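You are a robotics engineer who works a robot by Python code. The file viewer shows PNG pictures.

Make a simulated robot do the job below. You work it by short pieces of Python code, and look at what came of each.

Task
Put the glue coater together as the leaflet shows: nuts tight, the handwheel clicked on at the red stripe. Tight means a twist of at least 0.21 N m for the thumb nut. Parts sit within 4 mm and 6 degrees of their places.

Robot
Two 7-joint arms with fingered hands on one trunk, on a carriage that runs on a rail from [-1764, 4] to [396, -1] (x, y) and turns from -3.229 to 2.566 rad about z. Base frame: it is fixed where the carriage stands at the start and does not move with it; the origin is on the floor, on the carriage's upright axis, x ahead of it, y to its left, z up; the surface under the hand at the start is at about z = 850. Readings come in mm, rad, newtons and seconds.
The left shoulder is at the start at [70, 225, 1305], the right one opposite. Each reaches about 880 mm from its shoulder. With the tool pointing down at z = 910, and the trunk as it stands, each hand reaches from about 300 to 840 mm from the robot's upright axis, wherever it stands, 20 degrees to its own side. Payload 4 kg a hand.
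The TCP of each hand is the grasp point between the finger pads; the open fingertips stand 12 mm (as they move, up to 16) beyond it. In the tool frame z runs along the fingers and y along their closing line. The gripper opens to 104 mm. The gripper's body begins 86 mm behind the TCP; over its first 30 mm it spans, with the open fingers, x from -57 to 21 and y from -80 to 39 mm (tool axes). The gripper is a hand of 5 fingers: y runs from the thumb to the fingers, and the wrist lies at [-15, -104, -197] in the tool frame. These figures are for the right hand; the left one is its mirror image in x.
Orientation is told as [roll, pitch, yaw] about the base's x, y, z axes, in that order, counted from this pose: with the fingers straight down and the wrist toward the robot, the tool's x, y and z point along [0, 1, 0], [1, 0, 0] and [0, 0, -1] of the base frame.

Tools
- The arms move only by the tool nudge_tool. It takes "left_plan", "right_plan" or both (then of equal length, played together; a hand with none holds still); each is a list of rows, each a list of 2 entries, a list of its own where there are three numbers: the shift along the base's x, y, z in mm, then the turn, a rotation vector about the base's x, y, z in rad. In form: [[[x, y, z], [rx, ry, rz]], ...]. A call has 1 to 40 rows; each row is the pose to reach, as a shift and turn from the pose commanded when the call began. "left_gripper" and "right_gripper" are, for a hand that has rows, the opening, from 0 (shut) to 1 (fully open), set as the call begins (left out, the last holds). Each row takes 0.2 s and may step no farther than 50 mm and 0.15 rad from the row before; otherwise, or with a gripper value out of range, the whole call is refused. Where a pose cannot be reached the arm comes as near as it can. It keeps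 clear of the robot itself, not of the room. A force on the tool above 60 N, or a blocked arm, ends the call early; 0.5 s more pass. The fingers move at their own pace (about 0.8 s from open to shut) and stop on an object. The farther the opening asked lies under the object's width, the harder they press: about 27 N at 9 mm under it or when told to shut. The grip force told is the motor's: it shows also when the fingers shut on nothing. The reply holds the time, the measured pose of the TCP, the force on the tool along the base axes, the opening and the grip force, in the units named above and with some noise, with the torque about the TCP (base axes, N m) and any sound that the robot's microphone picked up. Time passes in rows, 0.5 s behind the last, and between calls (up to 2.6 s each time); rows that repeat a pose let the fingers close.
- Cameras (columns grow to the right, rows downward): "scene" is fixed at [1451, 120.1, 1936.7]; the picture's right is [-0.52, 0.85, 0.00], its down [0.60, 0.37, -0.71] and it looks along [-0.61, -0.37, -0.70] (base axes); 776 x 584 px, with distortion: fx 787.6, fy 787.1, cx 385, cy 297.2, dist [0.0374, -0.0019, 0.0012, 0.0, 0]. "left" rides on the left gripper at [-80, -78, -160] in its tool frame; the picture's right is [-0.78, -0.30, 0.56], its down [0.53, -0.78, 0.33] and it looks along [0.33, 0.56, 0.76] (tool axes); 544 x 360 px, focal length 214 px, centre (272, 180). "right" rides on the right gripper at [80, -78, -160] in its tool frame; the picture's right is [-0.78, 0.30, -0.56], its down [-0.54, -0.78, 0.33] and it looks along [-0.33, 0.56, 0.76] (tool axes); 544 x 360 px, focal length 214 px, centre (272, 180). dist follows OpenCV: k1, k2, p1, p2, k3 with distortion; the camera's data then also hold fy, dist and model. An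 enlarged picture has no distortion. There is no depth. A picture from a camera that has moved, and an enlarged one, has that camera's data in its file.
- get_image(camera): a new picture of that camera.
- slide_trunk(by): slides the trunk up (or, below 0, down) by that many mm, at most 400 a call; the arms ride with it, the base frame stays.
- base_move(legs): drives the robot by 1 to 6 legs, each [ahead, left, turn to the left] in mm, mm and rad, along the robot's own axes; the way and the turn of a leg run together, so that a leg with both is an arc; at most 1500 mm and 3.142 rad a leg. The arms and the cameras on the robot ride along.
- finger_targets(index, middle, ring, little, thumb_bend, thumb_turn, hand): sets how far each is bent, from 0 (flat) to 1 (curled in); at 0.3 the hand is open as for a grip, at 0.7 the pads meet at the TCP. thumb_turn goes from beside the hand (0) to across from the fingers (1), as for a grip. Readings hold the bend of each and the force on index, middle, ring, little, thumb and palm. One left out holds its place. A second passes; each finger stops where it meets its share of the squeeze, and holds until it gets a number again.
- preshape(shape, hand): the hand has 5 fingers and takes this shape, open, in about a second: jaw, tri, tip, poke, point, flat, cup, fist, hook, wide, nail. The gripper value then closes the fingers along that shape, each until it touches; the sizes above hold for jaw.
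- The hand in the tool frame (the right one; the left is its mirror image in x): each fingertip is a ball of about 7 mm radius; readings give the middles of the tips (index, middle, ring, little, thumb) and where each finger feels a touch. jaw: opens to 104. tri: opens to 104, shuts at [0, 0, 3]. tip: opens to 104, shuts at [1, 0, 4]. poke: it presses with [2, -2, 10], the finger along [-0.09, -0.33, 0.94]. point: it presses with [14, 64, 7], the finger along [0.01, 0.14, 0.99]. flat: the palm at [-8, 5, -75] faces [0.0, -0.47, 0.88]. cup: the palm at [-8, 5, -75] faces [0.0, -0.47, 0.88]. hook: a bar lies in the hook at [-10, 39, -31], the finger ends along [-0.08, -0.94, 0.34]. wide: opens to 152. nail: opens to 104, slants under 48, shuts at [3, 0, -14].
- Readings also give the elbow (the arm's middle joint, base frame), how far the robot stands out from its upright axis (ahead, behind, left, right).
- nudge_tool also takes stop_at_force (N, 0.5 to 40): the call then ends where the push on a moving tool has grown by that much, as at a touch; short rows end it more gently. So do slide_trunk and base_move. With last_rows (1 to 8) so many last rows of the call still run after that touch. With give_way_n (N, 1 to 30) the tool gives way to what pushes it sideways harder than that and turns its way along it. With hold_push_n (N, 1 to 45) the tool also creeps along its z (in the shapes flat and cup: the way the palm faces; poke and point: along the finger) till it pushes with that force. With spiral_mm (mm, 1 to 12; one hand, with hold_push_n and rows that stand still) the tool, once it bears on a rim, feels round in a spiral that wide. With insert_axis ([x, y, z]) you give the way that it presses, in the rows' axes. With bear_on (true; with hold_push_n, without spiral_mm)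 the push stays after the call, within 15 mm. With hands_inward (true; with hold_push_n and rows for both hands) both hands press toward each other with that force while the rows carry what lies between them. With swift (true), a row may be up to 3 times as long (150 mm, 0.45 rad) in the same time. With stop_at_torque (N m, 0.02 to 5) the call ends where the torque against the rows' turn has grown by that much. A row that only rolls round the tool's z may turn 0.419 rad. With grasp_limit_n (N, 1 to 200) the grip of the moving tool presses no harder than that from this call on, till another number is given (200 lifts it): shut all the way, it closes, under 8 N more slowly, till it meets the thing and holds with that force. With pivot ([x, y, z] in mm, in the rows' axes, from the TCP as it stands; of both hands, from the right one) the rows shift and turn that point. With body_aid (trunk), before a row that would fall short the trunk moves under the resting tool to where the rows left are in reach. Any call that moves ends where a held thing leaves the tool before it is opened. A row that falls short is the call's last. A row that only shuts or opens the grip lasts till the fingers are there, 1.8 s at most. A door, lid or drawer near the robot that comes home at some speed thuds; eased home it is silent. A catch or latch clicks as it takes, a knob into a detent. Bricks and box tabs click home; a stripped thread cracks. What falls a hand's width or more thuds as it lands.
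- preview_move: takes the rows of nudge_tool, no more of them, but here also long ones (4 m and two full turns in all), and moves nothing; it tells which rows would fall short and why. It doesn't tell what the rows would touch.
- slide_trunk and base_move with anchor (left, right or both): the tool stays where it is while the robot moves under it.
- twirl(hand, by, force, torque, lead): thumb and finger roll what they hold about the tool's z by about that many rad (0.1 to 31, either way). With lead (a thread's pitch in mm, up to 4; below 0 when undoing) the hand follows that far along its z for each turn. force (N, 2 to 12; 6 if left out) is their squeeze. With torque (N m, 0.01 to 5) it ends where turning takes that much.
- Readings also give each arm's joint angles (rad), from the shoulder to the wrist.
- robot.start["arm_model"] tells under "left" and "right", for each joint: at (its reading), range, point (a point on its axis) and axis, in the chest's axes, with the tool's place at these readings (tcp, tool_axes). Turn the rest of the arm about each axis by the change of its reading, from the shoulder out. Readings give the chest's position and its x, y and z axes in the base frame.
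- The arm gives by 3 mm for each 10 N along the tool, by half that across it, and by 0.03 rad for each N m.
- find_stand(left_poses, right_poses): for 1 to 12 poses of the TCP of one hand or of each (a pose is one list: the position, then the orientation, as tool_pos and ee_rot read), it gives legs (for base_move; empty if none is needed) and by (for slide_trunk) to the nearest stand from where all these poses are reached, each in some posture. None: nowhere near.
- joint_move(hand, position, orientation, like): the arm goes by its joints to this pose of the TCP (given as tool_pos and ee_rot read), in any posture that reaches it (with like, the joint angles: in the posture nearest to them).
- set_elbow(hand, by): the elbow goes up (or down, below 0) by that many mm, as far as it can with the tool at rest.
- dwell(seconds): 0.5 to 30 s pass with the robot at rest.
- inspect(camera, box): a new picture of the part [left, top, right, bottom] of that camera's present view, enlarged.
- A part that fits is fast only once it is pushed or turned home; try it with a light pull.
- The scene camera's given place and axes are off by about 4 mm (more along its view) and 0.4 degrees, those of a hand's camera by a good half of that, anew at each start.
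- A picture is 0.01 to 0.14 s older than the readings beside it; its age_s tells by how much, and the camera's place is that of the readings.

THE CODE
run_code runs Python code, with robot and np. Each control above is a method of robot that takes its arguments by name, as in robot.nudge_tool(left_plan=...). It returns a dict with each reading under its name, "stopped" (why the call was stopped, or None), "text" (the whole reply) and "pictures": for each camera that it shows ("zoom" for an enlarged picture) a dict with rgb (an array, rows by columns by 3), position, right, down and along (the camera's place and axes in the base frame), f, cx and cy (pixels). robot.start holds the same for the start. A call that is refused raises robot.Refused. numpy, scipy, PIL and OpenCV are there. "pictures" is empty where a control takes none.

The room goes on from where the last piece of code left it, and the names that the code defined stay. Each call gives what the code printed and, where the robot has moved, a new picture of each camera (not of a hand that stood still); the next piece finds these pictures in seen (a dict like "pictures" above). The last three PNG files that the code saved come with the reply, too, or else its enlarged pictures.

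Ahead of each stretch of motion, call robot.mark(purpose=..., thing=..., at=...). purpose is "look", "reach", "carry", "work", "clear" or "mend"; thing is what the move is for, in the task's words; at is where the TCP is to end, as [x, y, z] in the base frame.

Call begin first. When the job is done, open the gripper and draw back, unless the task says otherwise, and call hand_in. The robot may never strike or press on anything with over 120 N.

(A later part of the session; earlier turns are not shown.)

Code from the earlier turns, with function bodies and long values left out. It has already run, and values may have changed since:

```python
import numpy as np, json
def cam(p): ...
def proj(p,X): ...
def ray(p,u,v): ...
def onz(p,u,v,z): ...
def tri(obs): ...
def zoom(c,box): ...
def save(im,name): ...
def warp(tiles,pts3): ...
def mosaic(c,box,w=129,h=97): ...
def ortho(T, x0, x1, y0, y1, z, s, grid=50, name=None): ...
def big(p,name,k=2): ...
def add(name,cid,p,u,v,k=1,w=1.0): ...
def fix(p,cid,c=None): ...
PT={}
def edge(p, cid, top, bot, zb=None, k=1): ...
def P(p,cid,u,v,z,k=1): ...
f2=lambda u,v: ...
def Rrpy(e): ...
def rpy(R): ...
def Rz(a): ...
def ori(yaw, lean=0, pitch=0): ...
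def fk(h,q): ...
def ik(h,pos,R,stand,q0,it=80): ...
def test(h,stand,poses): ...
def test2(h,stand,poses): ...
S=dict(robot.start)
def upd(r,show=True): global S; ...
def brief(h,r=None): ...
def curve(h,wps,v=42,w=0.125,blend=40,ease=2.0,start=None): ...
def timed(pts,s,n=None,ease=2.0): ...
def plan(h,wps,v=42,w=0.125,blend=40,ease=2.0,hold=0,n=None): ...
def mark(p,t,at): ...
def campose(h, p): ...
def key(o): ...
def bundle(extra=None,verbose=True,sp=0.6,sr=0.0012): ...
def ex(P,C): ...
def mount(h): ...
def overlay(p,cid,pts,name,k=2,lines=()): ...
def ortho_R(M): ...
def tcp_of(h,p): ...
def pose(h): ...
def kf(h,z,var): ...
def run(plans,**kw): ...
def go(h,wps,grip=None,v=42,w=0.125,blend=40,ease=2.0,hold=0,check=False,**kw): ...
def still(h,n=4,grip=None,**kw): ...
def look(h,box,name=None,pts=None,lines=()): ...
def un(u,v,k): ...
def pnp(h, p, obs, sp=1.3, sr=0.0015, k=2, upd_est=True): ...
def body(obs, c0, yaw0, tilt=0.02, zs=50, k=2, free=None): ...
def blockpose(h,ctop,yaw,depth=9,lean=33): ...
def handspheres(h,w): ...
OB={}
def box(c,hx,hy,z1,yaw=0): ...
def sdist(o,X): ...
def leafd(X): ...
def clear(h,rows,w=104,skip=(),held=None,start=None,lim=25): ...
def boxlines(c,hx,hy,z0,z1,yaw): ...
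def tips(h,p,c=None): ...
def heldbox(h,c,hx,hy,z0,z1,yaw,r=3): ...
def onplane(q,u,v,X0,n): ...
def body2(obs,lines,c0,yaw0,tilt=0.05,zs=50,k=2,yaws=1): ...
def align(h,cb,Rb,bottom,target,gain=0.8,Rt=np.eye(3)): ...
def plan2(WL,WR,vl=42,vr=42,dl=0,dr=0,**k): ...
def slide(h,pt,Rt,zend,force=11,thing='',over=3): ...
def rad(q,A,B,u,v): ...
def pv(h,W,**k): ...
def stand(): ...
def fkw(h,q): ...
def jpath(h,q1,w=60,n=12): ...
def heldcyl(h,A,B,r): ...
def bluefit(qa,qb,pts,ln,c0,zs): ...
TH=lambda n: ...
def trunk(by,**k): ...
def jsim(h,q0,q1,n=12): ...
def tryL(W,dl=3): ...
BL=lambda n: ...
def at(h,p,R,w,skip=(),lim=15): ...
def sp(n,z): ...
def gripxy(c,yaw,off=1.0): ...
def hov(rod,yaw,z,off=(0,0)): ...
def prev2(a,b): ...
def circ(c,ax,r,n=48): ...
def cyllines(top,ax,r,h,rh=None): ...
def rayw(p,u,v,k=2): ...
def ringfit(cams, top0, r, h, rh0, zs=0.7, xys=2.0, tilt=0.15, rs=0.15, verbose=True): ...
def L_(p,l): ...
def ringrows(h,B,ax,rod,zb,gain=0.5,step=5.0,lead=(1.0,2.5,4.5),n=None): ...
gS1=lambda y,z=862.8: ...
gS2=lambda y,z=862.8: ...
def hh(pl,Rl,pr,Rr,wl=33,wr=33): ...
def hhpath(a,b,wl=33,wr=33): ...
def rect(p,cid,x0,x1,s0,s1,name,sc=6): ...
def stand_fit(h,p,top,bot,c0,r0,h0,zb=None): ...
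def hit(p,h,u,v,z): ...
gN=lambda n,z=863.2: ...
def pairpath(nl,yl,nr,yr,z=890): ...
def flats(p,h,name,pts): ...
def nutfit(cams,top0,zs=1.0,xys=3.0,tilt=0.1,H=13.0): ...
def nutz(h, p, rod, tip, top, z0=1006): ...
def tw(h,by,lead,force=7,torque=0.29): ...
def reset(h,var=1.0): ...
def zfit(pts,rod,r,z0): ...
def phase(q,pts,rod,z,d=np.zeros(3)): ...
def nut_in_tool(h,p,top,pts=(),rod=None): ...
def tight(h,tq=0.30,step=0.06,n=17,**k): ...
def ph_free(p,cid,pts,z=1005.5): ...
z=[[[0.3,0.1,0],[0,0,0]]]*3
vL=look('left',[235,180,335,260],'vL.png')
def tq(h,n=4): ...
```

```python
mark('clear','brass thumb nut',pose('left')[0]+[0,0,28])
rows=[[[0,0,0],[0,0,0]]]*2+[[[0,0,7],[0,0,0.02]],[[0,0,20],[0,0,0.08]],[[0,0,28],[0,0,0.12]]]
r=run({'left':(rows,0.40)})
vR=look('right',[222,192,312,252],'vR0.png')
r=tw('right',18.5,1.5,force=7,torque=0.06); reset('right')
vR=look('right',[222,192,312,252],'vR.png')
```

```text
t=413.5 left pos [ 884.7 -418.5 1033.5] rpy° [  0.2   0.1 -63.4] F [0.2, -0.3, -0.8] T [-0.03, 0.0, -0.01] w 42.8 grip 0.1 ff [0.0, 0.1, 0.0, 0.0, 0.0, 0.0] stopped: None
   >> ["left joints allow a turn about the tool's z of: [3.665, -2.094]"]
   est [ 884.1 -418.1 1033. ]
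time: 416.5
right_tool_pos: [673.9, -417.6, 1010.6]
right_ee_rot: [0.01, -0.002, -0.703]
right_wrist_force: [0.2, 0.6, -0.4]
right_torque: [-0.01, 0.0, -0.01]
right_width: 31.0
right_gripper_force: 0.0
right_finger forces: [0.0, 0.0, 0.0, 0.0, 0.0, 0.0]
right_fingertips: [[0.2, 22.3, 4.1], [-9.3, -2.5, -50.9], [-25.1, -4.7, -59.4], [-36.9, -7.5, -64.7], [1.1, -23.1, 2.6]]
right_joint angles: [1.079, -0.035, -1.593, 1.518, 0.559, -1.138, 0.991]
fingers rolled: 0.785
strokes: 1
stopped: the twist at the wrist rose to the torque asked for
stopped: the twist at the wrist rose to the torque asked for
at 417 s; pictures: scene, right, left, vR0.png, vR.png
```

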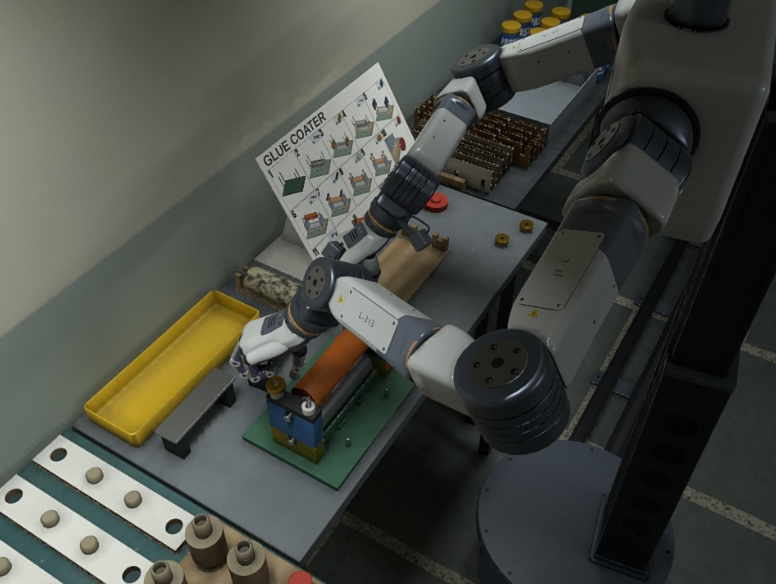

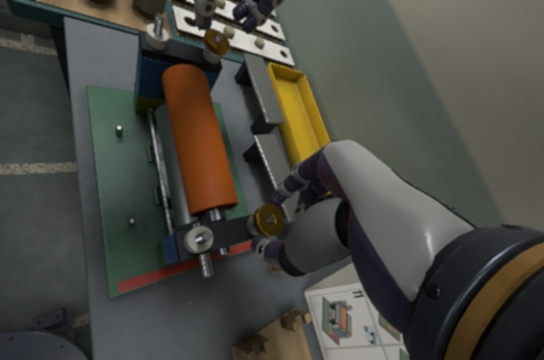

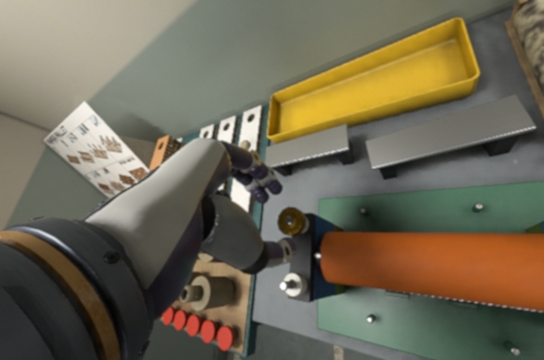

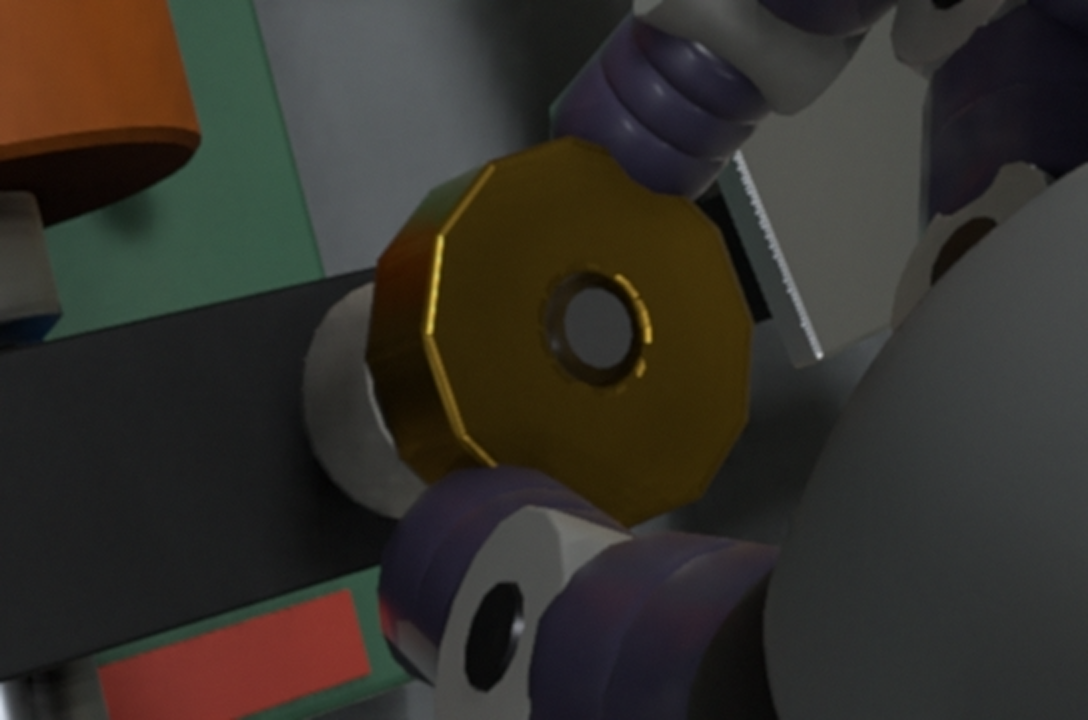

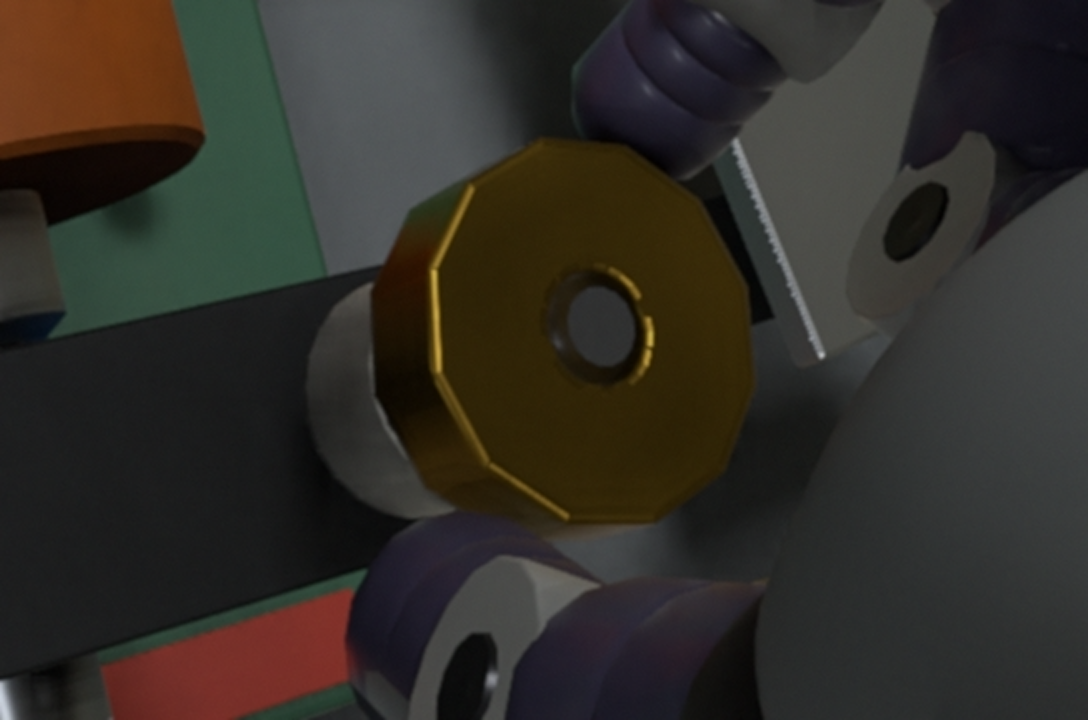

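```python
def tw(h,by,lead,force=7):
    mark('work','brass thumb nut',np.array(S[h+'_tool_pos'])+[0,0,-lead*by/6.283])
    r=robot.twirl(hand=h,by=by,force=force,lead=lead); upd(r)
    keep=[l for l in r['text'].split('\n') if (l.startswith(h+'_') and any(k in l for k in ['tool_pos','ee_rot','force','torque','width','fingertips','joint'])) or not l.startswith(('left_','right_','trunk','robot x','stands','chest'))]
    print('\n'.join(keep)); reset(h); return r
r=tw('right',19,1.6,force=7)
vR=look('right',[222,192,312,252],'vR.png')
```

```text
time: 472.1
right_tool_pos: [674.1, -416.9, 1006.1]
right_ee_rot: [0.01, -0.002, -0.703]
right_wrist_force: [0.2, 0.3, -0.2]
right_mean force: [-0.16, -0.33, 0.03]
right_torque: [-0.01, -0.04, -0.02]
right_width: 28.4
right_gripper_force: 0.1
right_finger forces: [0.0, 0.0, 0.0, 0.0, 0.1, 0.0]
right_fingertips: [[6.8, 22.5, 4.5], [-7.9, -3.1, -50.7], [-25.1, -6.3, -58.8], [-36.3, -7.4, -65.2], [-8.1, -22.0, 3.2]]
right_joint angles: [1.072, -0.037, -1.597, 1.51, 0.552, -1.129, 0.991]
fingers rolled: 19.059
strokes: 27
at 472 s; pictures: scene, right, vR.png
```

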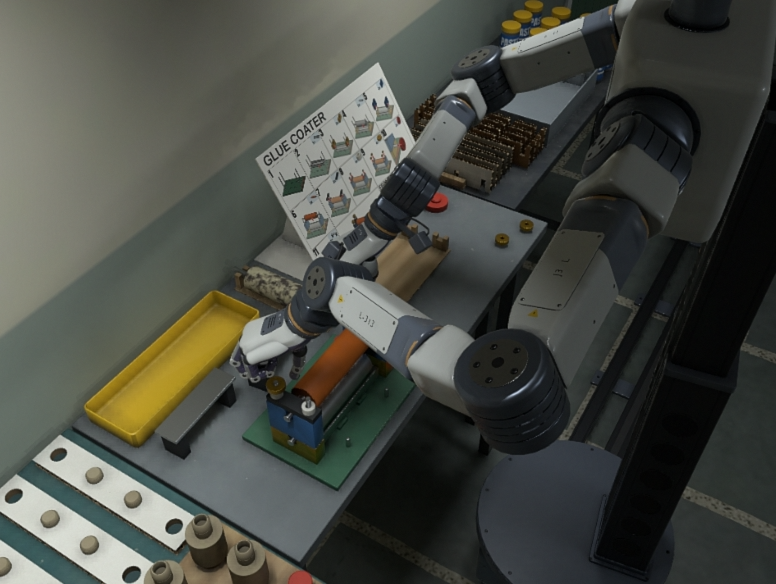

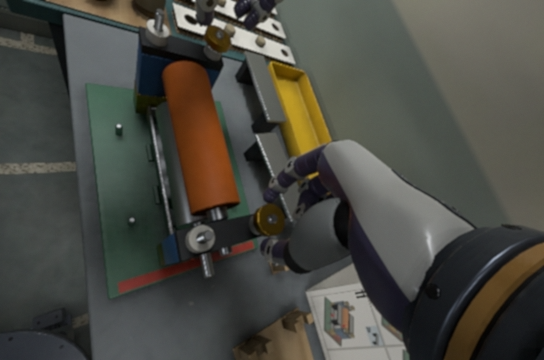

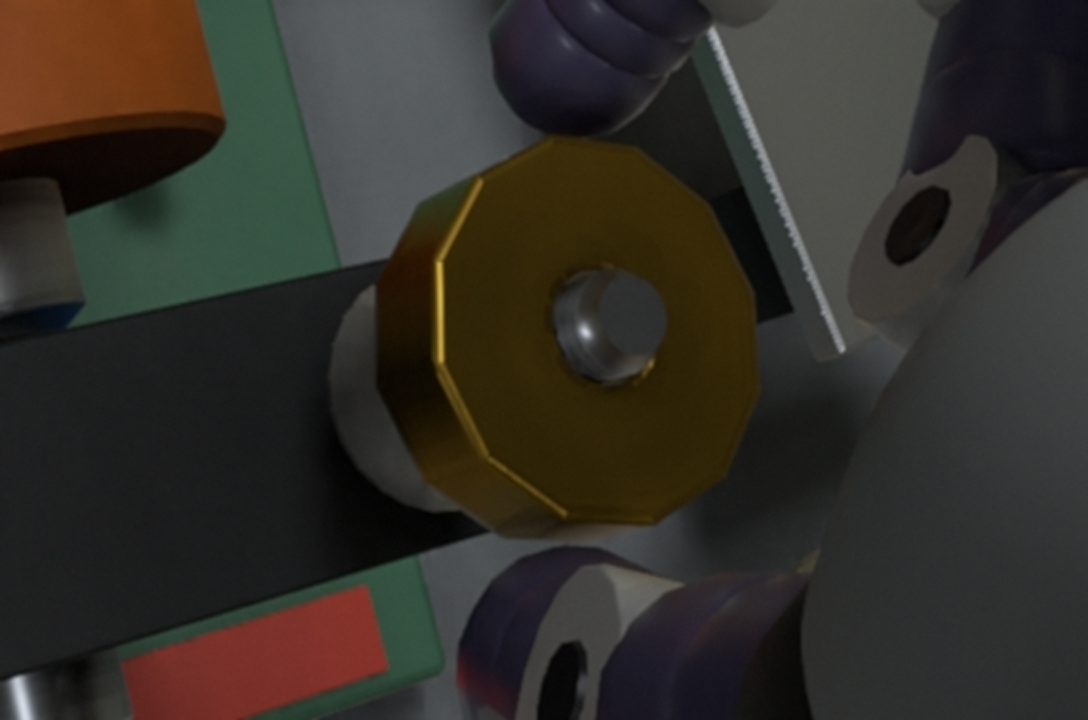

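```python
top=[(552,136),(637,146),(708,203),(755,293),(760,388),(728,476),(655,524),(565,520),(486,461),(435,365),(435,262),(479,177)]
nutz('right',vR,'R2',(633,313),top); ph_free(vR,'right',top)
pL,RL=pose('left'); pR,RR=pose('right')
# second trip: N0 (left) and N3 (right)
def trip2(yl,yr,z=891):
    WL=[(pL+[-5,3,25],ori(-63),15),(np.array([780,-345,1065.]),ori(-66,0,-4)),(np.array([600,-335,1060.]),ori(-80)),(gN('N0',985)+[150,0,0],ori((yl-90)/2)),(gN('N0',935)+[10,0,0],ori(yl),20),(gN('N0',z),ori(yl))]
    WR=[(pR+[0,0,48],ori(-40),18),(np.array([560,-400,1050.]),ori(-40)),(gN('N3',950)+[130,-50,0],ori(yr)),(gN('N3',915)+[8,-5,0],ori(yr),20),(gN('N3',z),ori(yr))]
    return WL,WR
for yl,yr in [(-99,-14),(-105,-25),(-99,-20),(-110,-25),(-95,-14)]:
    WL,WR=trip2(yl,yr,863)
    o=plan2(WL,WR,dl=3,dr=1); t=robot.preview_move(left_plan=o[0],right_plan=o[1])['text']
    print(yl,yr,len(o[0]),t.split('\n')[0][:260]); print('    ',hh(gN('N0'),ori(yl),gN('N3'),ori(yr),42,42),hh(gN('N0'),ori(yl),gN('N3'),ori(yr),104,42)[0])
```

```text
nut top [1006.04   15.06] below tip 3.87 res 0.32
centre [ 675.59 -418.1    15.12] flats 13.7
-99 -14 24 left hand would fall short: row 10, 11, 12, 13 (row 10: joint 4 at its end (1 is at the shoulder); short by 29.0 mm and 0.035 rad; another posture of the arm reaches the last pose; with body_aid the robot looks for a place from which the rows are in reach)
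     (np.float64(13.8), [-12.0, 25.0, -85.0, 13.0], [-28.0, 25.0, -85.0, 13.0]) 13.8
-105 -25 24 left hand would fall short: row 10, 11, 12, 13 (row 10: joint 4 at its end (1 is at the shoulder); short by 29.0 mm and 0.035 rad; another posture of the arm reaches the last pose; with body_aid the robot looks for a place from which the rows are in reach)
     (np.float64(16.5), [-12.0, 25.0, -85.0, 13.0], [-28.0, 25.0, -85.0, 13.0]) 16.5
-99 -20 24 left hand would fall short: row 10, 11, 12, 13 (row 10: joint 4 at its end (1 is at the shoulder); short by 29.0 mm and 0.035 rad; another posture of the arm reaches the last pose; with body_aid the robot looks for a place from which the rows are in reach)
     (np.float64(16.6), [-12.0, 25.0, -85.0, 13.0], [-28.0, 25.0, -85.0, 13.0]) 16.6
-110 -25 24 left hand would fall short: row 10, 11, 12, 13 (row 10: joint 4 at its end (1 is at the shoulder); short by 29.0 mm and 0.035 rad; another posture of the arm reaches the last pose; with body_aid the robot looks for a place from which the rows are in reach)
     (np.float64(14.4), [-12.0, 25.0, -85.0, 13.0], [-28.0, 25.0, -85.0, 13.0]) 14.4
-95 -14 24 left hand would fall short: row 10, 11, 12, 13 (row 10: joint 4 at its end (1 is at the shoulder); short by 29.0 mm and 0.035 rad; the last pose is in reach with the trunk moved by -50.0 mm; with body_aid the robot looks for a place from which the rows are in 
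     (np.float64(14.6), [-0.0, -33.0, -22.0, 12.0], [9.0, 35.0, -22.0, 11.0]) 15.7
at 472 s; pictures: scene
```

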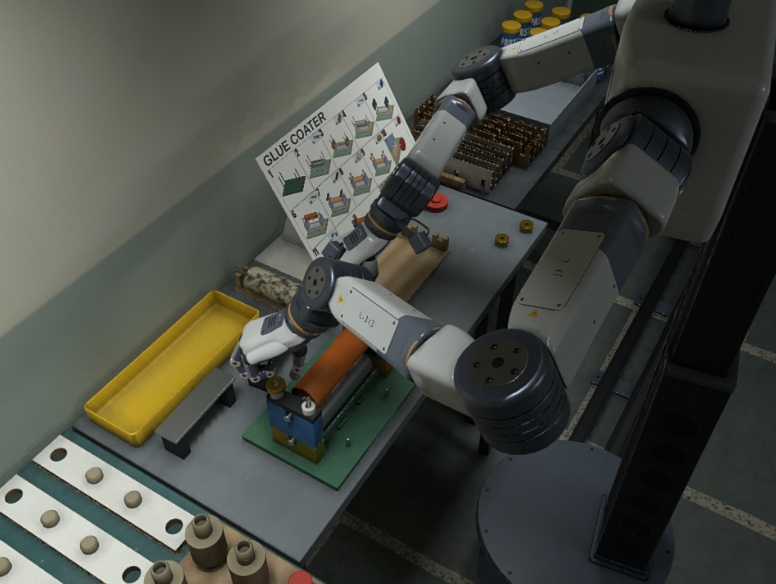

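```python
OB['NR2']=('cyl',np.array(PT['R2t'][:2]),15,1006); OB['NR4']=('cyl',np.array(PT['R4t'][:2]),15,1006)
def trip2(yl,yr,z=891,y1=-385,z1=1055):
    WL=[(pL+[-8,3,20],ori(-63),15),(np.array([780,-385,1062.]),ori(-66)),(np.array([600,y1,z1]),ori(-80)),(gN('N0',965)+[150,-35,0],ori((yl-90)/2)),(gN('N0',925)+[14,-4,0],ori(yl),20),(gN('N0',z),ori(yl))]
    WR=[(pR+[0,0,48],ori(-40),18),(np.array([560,-400,1050.]),ori(-40)),(gN('N3',950)+[130,-50,0],ori(yr)),(gN('N3',915)+[8,-5,0],ori(yr),20),(gN('N3',z),ori(yr))]
    return WL,WR
yl,yr=-99,-20
for z in (863,891):
    WL,WR=trip2(yl,yr,z)
    o=plan2(WL,WR,dl=3,dr=1); a,b=o[0],o[1]; t=prev2(a,b); hhpath(a,b,42,42)
clear('left',a,w=42,skip=('table',),lim=20); clear('right',b,w=42,skip=('table',),lim=20)
```

```text
23 every row is in reach
left fingertips at the last pose, as now bent (base frame): [[222.0, -357.0, 860.0], [239.0, -360.0, 859.0], [261.0, -328.0, 918.0], [272.0, -328.0, 925.0], [240.0, -302.0, 860.0]]
right fingertips at the last pose, as now bent (base frame): [[188.0, -308.0, 858.0], [160.0, -314.0, 913.0], [151.0, -329.0, 921.0], [145.0, -338.0, 927.0], [142.0, -307.0, 859.0]]
hand-hand [95, 91, 74, 102, 124, 133, 143, 152, 160, 169, 176, 180, 180, 179, 177, 178, 162, 126, 85, 45, 19, 16, 17]
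22 every row is in reach
left fingertips at the last pose, as now bent (base frame): [[222.0, -357.0, 888.0], [239.0, -360.0, 887.0], [261.0, -328.0, 946.0], [272.0, -328.0, 953.0], [240.0, -302.0, 888.0]]
right fingertips at the last pose, as now bent (base frame): [[188.0, -308.0, 886.0], [160.0, -314.0, 941.0], [151.0, -329.0, 949.0], [145.0, -338.0, 955.0], [142.0, -307.0, 887.0]]
hand-hand [95, 91, 74, 100, 119, 127, 134, 139, 145, 151, 157, 159, 158, 155, 151, 148, 138, 109, 69, 30, 17, 17]
clearance {'N0': (18.6, 'row22.0', (0, -28, 3)), 'NR4': (18.1, 'row0.0', (0, -28, 3))}
clearance {'R2': (15.8, 'row0.0', (7, 28, 4)), 'Gnear': (18.4, 'row0.0', (0, -28, 3)), 'orange': (14.5, 'row1.0', (7, 28, 4)), 'N3': (18.6, 'row18.0', (0, -28, 3)), 'NR2': (4.8, 'row1.2', (0, -28, 3))}
at 472 s; pictures: scene
```

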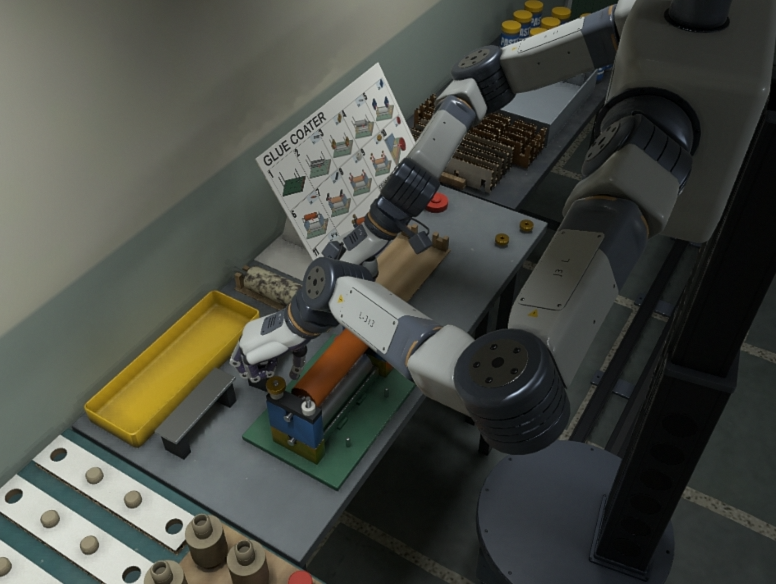

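```python
WL,WR=trip2(yl,yr,890)
WL[-2]=(gN('N0',925)+[36,-4,0],ori(yl),20); WL[-1]=(gN('N0',893)+[18,0,0],ori(yl))
o=plan2(WL,WR,dl=3,dr=1); a,b=o[0],o[1]; t=prev2(a,b); hhpath(a,b,42,42)
if 'every row is in reach' in t:
    mark('reach','brass thumb nuts',WL[-1][0])
    r=run({'left':(a,None),'right':(b,0.42)})
    r=robot.preshape(shape='tip',hand='left'); upd(r)
    print(S['left_joint angles'],S['right_joint angles'])
    uL=look('left',[240,130,480,300],'uL.png')
    uR=look('right',[150,100,390,280],'uR.png')
```

```text
22 every row is in reach
left fingertips at the last pose, as now bent (base frame): [[240.0, -357.0, 890.0], [257.0, -360.0, 889.0], [279.0, -328.0, 948.0], [290.0, -328.0, 955.0], [258.0, -302.0, 890.0]]
right fingertips at the last pose, as now bent (base frame): [[188.0, -308.0, 885.0], [160.0, -314.0, 940.0], [151.0, -329.0, 948.0], [145.0, -338.0, 954.0], [142.0, -307.0, 886.0]]
hand-hand [95, 91, 74, 100, 120, 128, 137, 144, 150, 158, 164, 167, 167, 165, 163, 160, 151, 125, 87, 49, 34, 32]
t=477.4 left pos [ 253.6 -331.4  892.8] rpy° [  0.2  -0.2 -99. ] F [0.1, -1.3, 0.0] T [-0.03, 0.0, -0.03] w 42.8 grip 0.1 ff [0.0, 0.0, 0.1, 0.0, 0.0, 0.0] stopped: None
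   >> ["left joints allow a turn about the tool's z of: [1.571, 0.0]", "right joints allow a turn about the tool's z of: [0.0, 0.0]"]
   est [ 253.1 -331.6  892.9]
t=477.4 right pos [ 163.6 -306.5  890.5] rpy° [ -0.2   0.2 -20.2] F [-0.7, -0.4, 1.1] T [-0.01, 0.02, 0.03] w 40.6 grip 0.1 ff [0.0, 0.0, 0.0, 0.0, 0.1, 0.0] stopped: None
   >> ["left joints allow a turn about the tool's z of: [1.571, 0.0]", "right joints allow a turn about the tool's z of: [0.0, 0.0]"]
   est [ 163.8 -306.5  890.3]
[0.483, -0.089, -1.616, 1.578, -0.141, -1.48, 1.339] [0.815, 1.405, -1.941, 2.082, 0.377, -0.122, 0.342]
at 479 s; pictures: scene, right, left, uL.png, uR.png
```

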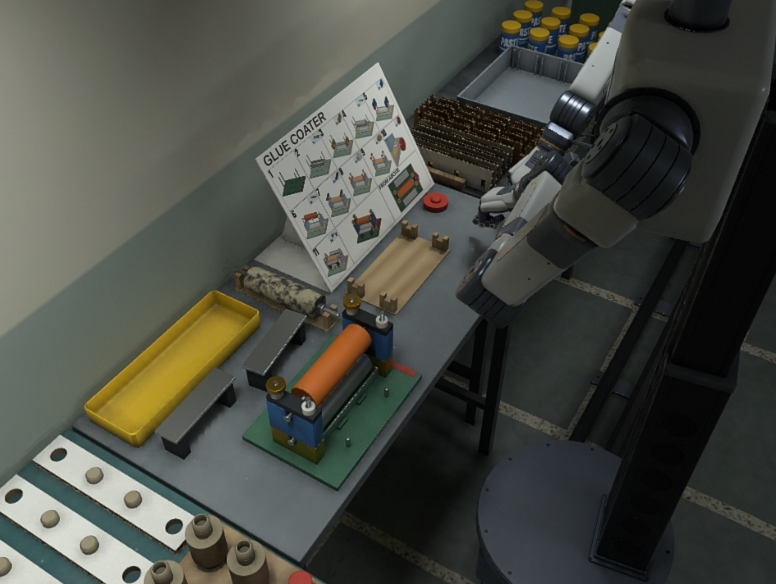

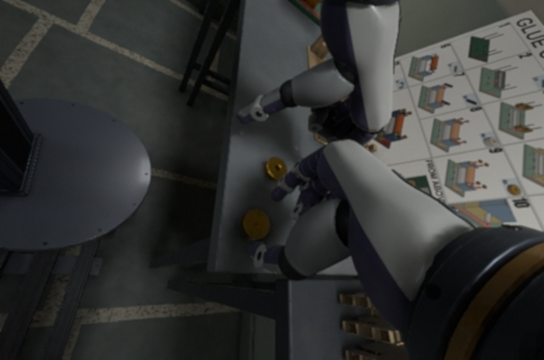

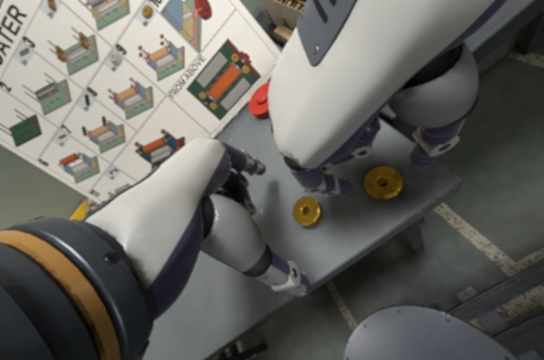

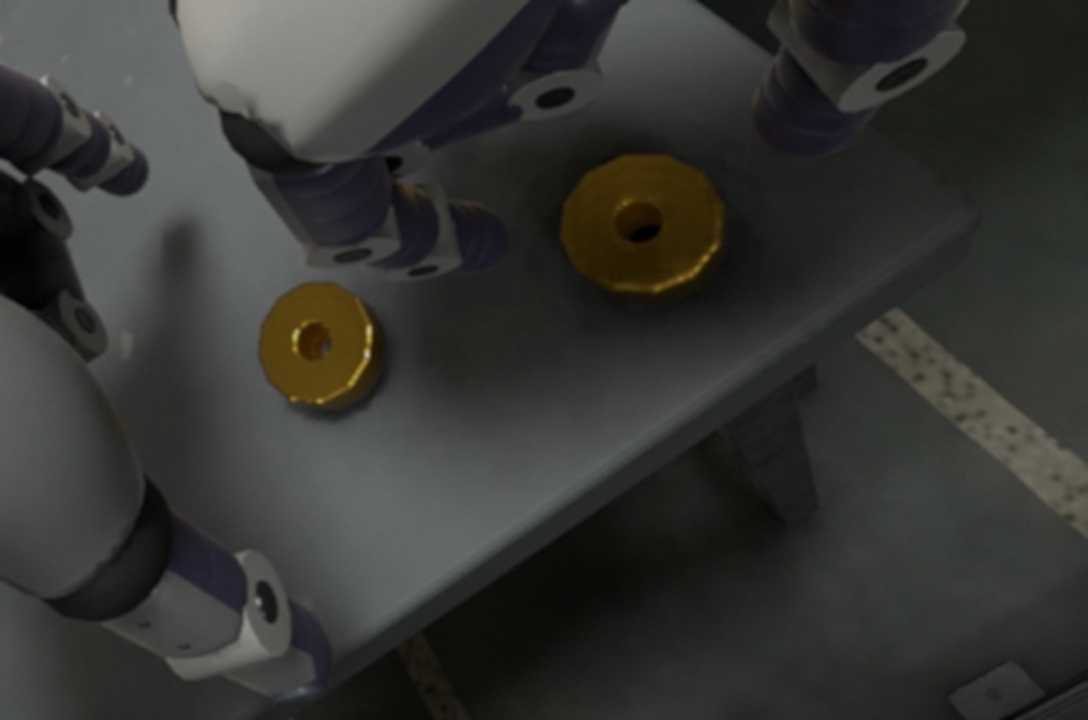

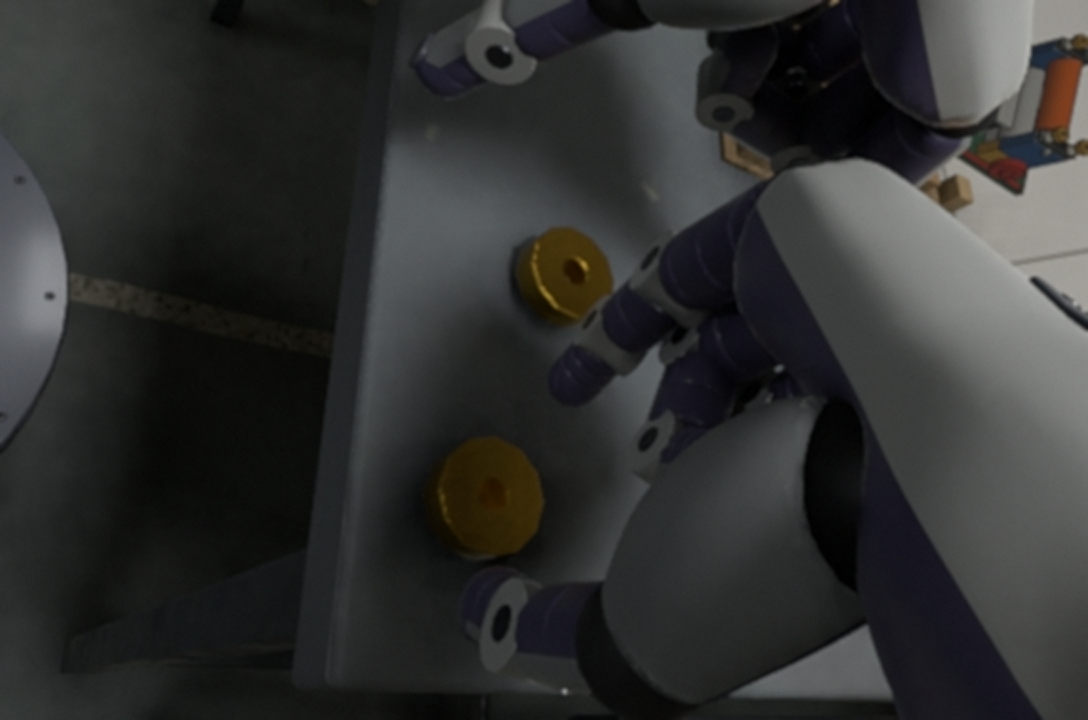

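```python
c1=pnp('left',uL,[(uL,'N0',313,341),(uL,'N3',638,219)])
c2=pnp('right',uR,[(uR,'N0',575,269),(uR,'N3',494,492)])
print(pose('left')[0],pose('right')[0])
gL=gN('N0',863.0); gR=gN('N3',863.0)
a=plan('left',[(gL+[2,0,18],ori(yl),8),(gL,ori(yl))],v=7,n=7); b=plan('right',[(gR,ori(yr))],v=7,n=7)
t=prev2(a,b); hhpath(a,b,44,44)
if 'every row is in reach' in t:
    mark('reach','brass thumb nuts',gL)
    r=run({'left':(a,0.42),'right':(b,None)},stop_at_force=5)
    for h in ['left','right']: print(h,S[h+'_fingertips'],S[h+'_width'])
    uL=look('left',[220,160,340,270],'uL.png')
    uR=look('right',[210,160,330,270],'uR.png')
```

```text
pnp [-0.8  0.  -0.9] [ 0.3 -0.2  0.7] res [0.6 0.6] tcp [ 253.7 -331.4  892.8]
pnp [-0.8  2.  -0.4] [-0.6 -0.1  0.2] res [0.2 0.3] tcp [ 163.7 -306.   888.9]
[ 253.491 -331.494  892.84 ] [ 163.729 -306.156  889.305]
7 every row is in reach
left fingertips at the last pose, as now bent (base frame): [[225.0, -389.0, 861.0], [243.0, -330.0, 910.0], [260.0, -328.0, 918.0], [271.0, -329.0, 926.0], [244.0, -273.0, 862.0]]
right fingertips at the last pose, as now bent (base frame): [[193.0, -317.0, 859.0], [159.0, -314.0, 910.0], [150.0, -329.0, 919.0], [146.0, -339.0, 925.0], [137.0, -297.0, 860.0]]
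hand-hand [32, 28, 22, 19, 18, 17, 17]
t=480.8 left pos [ 235.3 -332.4  863.7] rpy° [  0.1  -0.2 -99. ] F [-1.2, 1.2, 0.4] T [-0.02, 0.0, 0.0] w 42.4 grip 0.1 ff [0.0, 0.0, 0.0, 0.0, 0.0, 0.1] stopped: None
   >> ["left joints allow a turn about the tool's z of: [1.396, 0.0]", "right joints allow a turn about the tool's z of: [0.0, 0.0]"]
   est [ 234.7 -332.   863.2]
t=480.8 right pos [ 165.4 -308.7  863.8] rpy° [  0.1  -0.1 -19.9] F [-0.1, -0.4, -0.7] T [0.0, 0.01, -0.01] w 40.6 grip 0.1 ff [0.1, 0.0, 0.0, 0.0, 0.0, 0.1] stopped: None
   >> ["left joints allow a turn about the tool's z of: [1.396, 0.0]", "right joints allow a turn about the tool's z of: [0.0, 0.0]"]
   est [ 164.6 -307.2  863.2]
left [[-0.1, 29.4, 3.8], [8.4, -2.8, -47.1], [25.0, -6.8, -55.2], [35.9, -8.2, -61.6], [0.6, -30.0, 3.5]] 42.4
right [[-0.1, 28.8, 4.2], [-7.8, -4.0, -46.6], [-25.4, -7.5, -56.5], [-35.9, -8.5, -62.1], [0.2, -30.7, 2.2]] 40.6
at 481 s; pictures: scene, right, left, uL.png, uR.png
```

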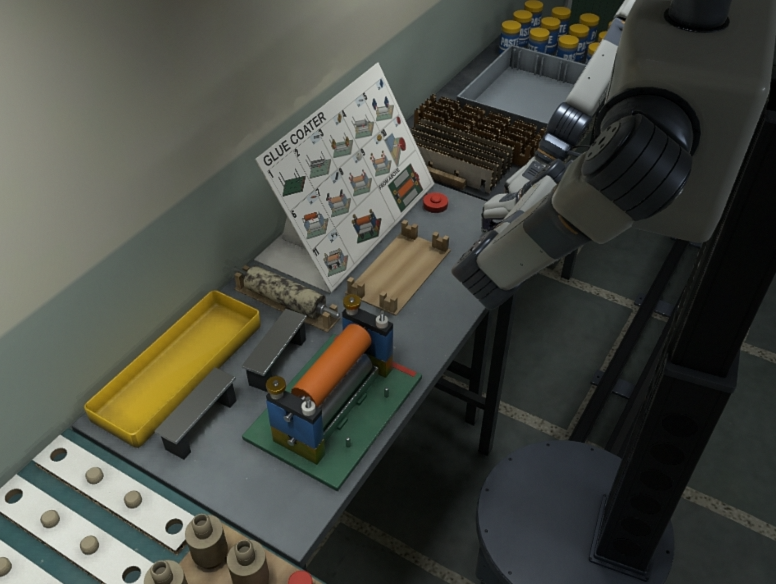

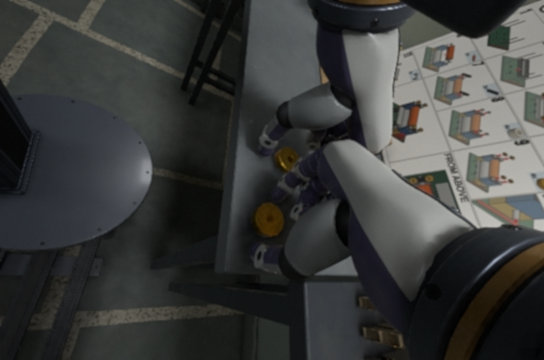

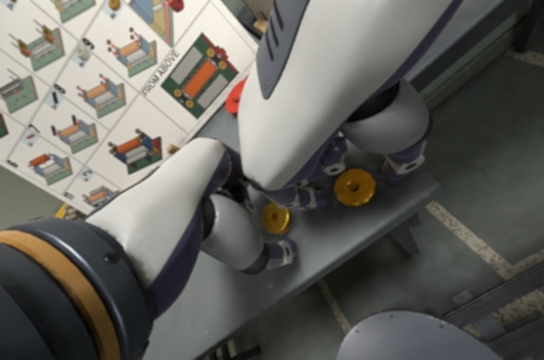

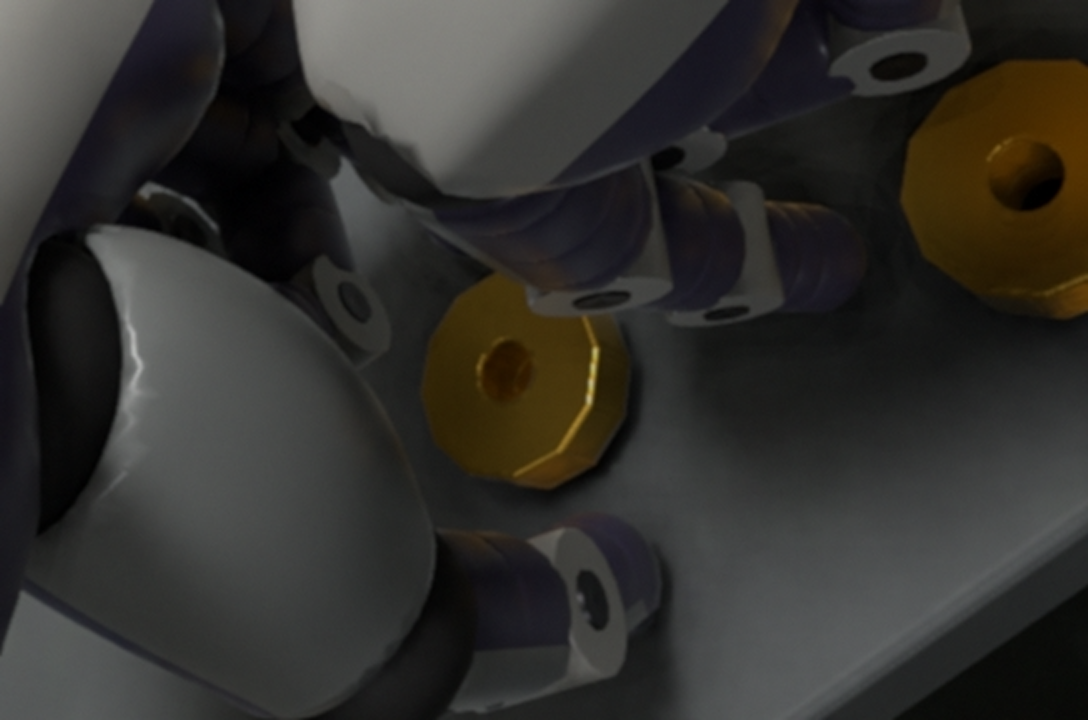

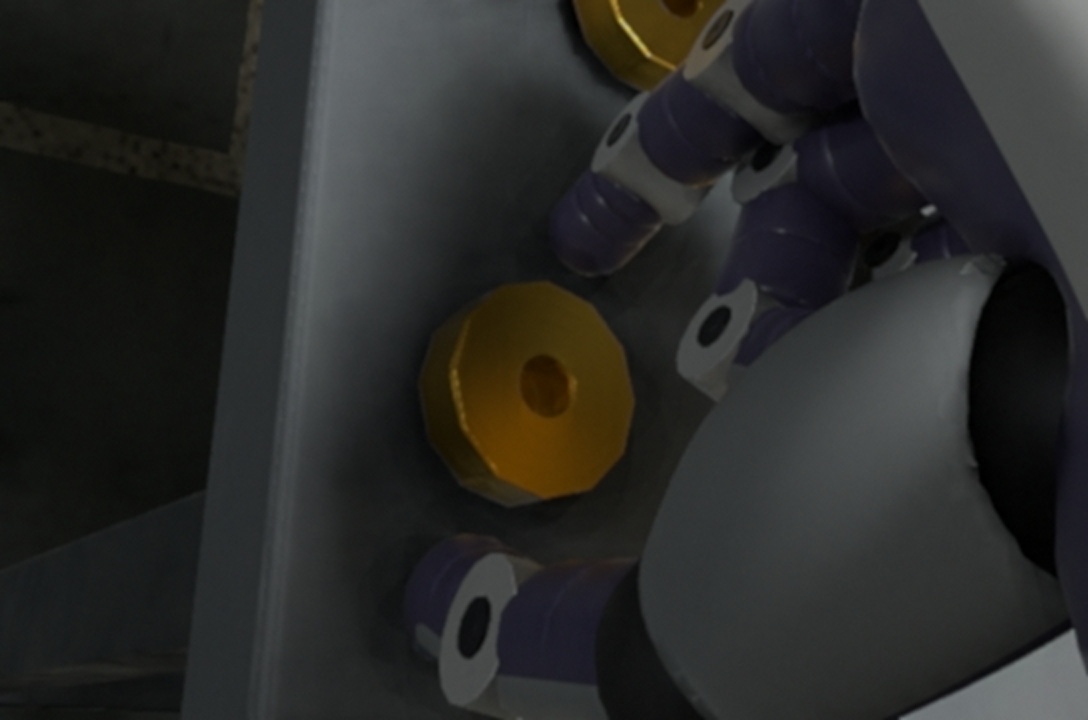

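```python
mark('reach','brass thumb nuts',gL)
z=[[[0,0,0.0],[0,0,0]]]*4
r=run({'left':(z,0.0),'right':(z,0.0)},grasp_limit_n=10)
for h in ['left','right']: print(h,S[h+'_fingertips'],S[h+'_finger forces'])
pL,RL=pose('left'); pR,RR=pose('right')
for k in ['N0','N3']: OB.pop(k,None)
hL=hov('R3',-50,1028,(0,-1.5)); hR=hov('R1',-40,1028,(0,-1.0))
WL=[(pL+[22,-2,38],ori(yl),18),(np.array([390,-370,985.]),ori(-92)),(np.array([590,-388,1058.]),ori(-78)),(np.array([790,-372,1062.]),ori(-58)),(hL+[0,0,22],ori(-50),15),(hL,ori(-50))]
WR=[(pR+[2,-2,42],ori(yr),18),(np.array([300,-365,965.]),ori(-28)),(np.array([590,-368,1060.]),ori(-40)),(hR+[0,0,22],ori(-40),15),(hR,ori(-40))]
o=plan2(WL,WR,dl=0,dr=3,ease=3.0); a,b=o[0],o[1]
t=prev2(a,b); hhpath(a,b,28,28)
clear('left',a,w=28,skip=('table',),lim=20); clear('right',b,w=28,skip=('table',),lim=20)
```

```text
t=483.1 left pos [ 235.5 -332.3  863.7] rpy° [  0.1  -0.2 -99. ] F [0.1, 0.6, -0.8] T [-0.01, -0.01, -0.01] w 23.9 grip 10.4 ff [9.3, 0.0, 0.0, 0.0, 9.3, 0.1] stopped: None
   >> ["left joints allow a turn about the tool's z of: [1.396, 0.0]", "right joints allow a turn about the tool's z of: [0.0, 0.0]"]
   est [ 234.7 -332.   863.2]
t=483.1 right pos [ 164.7 -309.1  862.8] rpy° [  0.1  -0.1 -19.9] F [0.0, 0.1, 0.2] T [0.02, 0.03, 0.01] w 18.7 grip 10.2 ff [9.5, 0.0, 0.0, 0.1, 9.7, 0.0] stopped: None
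   >> ["left joints allow a turn about the tool's z of: [1.396, 0.0]", "right joints allow a turn about the tool's z of: [0.0, 0.0]"]
   est [ 164.6 -307.2  863.2]
left [[-1.1, 19.1, 3.9], [8.5, -3.1, -57.5], [24.8, -5.8, -63.9], [36.9, -5.7, -69.9], [-0.8, -19.1, 2.7]] [9.3, 0.0, 0.0, 0.0, 9.3, 0.1]
right [[0.0, 15.7, 5.2], [-8.0, -3.3, -58.5], [-25.4, -4.8, -64.9], [-37.0, -7.2, -70.4], [0.0, -20.7, 3.6]] [9.5, 0.0, 0.0, 0.1, 9.7, 0.0]
21 every row is in reach
left fingertips at the last pose, as now bent (base frame): [[896.0, -373.0, 1024.0], [890.0, -350.0, 1086.0], [901.0, -337.0, 1092.0], [910.0, -329.0, 1098.0], [872.0, -344.0, 1025.0]]
right fingertips at the last pose, as now bent (base frame): [[689.0, -368.0, 1023.0], [669.0, -363.0, 1086.0], [657.0, -374.0, 1093.0], [648.0, -383.0, 1098.0], [661.0, -345.0, 1025.0]]
hand-hand [17, 20, 45, 79, 111, 122, 124, 125, 120, 116, 115, 112, 107, 98, 91, 84, 77, 73, 72, 72, 72]
clearance {'R3': (12.3, 'row21.0', (0, -21, 3))}
clearance {'R1': (12.3, 'row21.0', (0, -21, 3))}
at 483 s; pictures: scene, right, left
```

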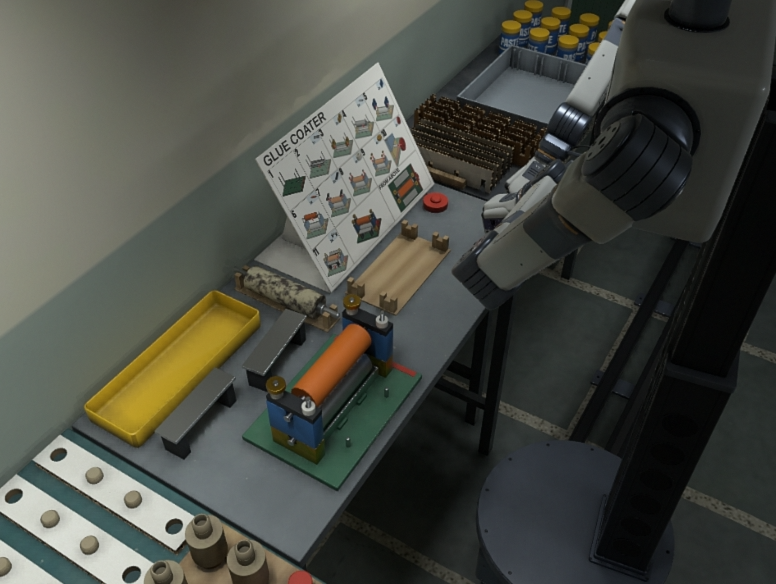

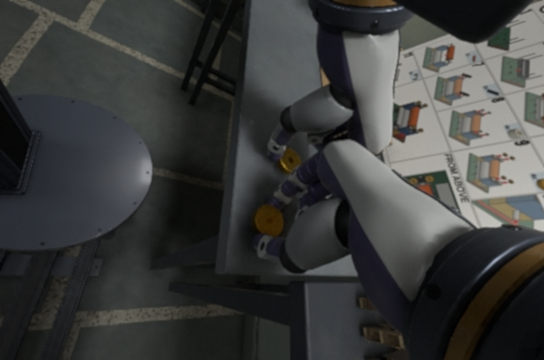

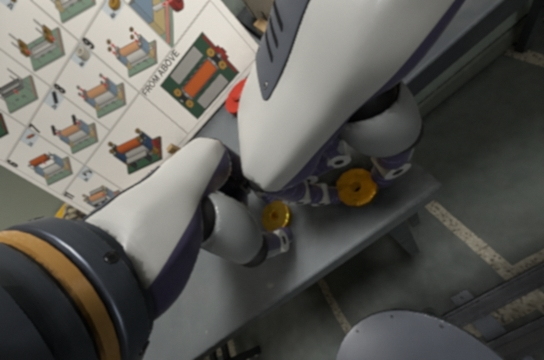

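```python
hL=hov('R3',-50,1028,(-0.7,0.0)); hR=hov('R1',-40,1028,(0,-2.0))
WL=[(pL+[22,-2,38],ori(yl),18),(np.array([390,-370,985.]),ori(-92)),(np.array([590,-388,1058.]),ori(-78)),(np.array([790,-372,1062.]),ori(-58)),(hL+[0,0,22],ori(-50),15),(hL,ori(-50))]
WR=[(pR+[2,-2,42],ori(yr),18),(np.array([300,-365,965.]),ori(-28)),(np.array([590,-368,1060.]),ori(-40)),(hR+[0,0,22],ori(-40),15),(hR,ori(-40))]
o=plan2(WL,WR,dl=0,dr=3,ease=3.0); a,b=o[0],o[1]
t=prev2(a,b)
if 'every row is in reach' in t:
    mark('carry','brass thumb nuts',hL)
    r=run({'left':(a,None),'right':(b,None)})
    print(S['left_joint angles'],S['right_joint angles'])
    for h in ['left','right']: print(h,S[h+'_fingertips'],S[h+'_finger forces'])
    vL=look('left',[245,190,335,250],'vL.png')
    vR=look('right',[222,192,312,252],'vR.png')
    wR=look('right',[175,15,275,85],'wR.png')
```

```text
21 every row is in reach
left fingertips at the last pose, as now bent (base frame): [[896.0, -371.0, 1024.0], [890.0, -348.0, 1086.0], [900.0, -336.0, 1092.0], [909.0, -328.0, 1098.0], [872.0, -342.0, 1025.0]]
right fingertips at the last pose, as now bent (base frame): [[690.0, -369.0, 1023.0], [670.0, -363.0, 1086.0], [657.0, -375.0, 1093.0], [649.0, -384.0, 1098.0], [661.0, -345.0, 1025.0]]
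t=487.8 left pos [ 885.1 -356.3 1028.5] rpy° [  0.1   0.1 -50.4] F [-0.9, 0.0, 0.1] T [0.02, -0.02, 0.01] w 23.9 grip 10.2 ff [9.1, 0.1, 0.0, 0.2, 9.2, 0.0] stopped: None
   >> ["left joints allow a turn about the tool's z of: [0.698, -1.745]", "right joints allow a turn about the tool's z of: [0.698, -1.92]"]
   est [ 885.1 -356.5 1028.3]
t=487.8 right pos [ 678.5 -359.8 1029.3] rpy° [  0.2  -0.1 -39.9] F [0.1, 0.5, -0.7] T [0.02, 0.03, 0.0] w 21.6 grip 10.0 ff [9.6, 0.0, 0.1, 0.0, 9.5, 0.0] stopped: None
   >> ["left joints allow a turn about the tool's z of: [0.698, -1.745]", "right joints allow a turn about the tool's z of: [0.698, -1.92]"]
   est [ 677.6 -359.3 1028.7]
[0.351, 1.491, -0.867, 2.159, 0.501, -1.07, 1.539] [1.045, -0.077, -1.595, 1.656, 0.492, -1.297, 1.077]
left [[-1.1, 19.1, 3.9], [9.0, -2.1, -58.9], [25.0, -4.3, -65.0], [36.9, -5.7, -69.9], [-0.8, -19.1, 2.7]] [9.1, 0.1, 0.0, 0.2, 9.2, 0.0]
right [[-0.9, 17.5, 4.4], [-8.0, -2.6, -59.0], [-25.1, -3.5, -66.1], [-36.8, -4.9, -71.2], [0.8, -19.3, 2.7]] [9.6, 0.0, 0.1, 0.0, 9.5, 0.0]
at 488 s; pictures: scene, right, left, vL.png, vR.png, wR.png
```

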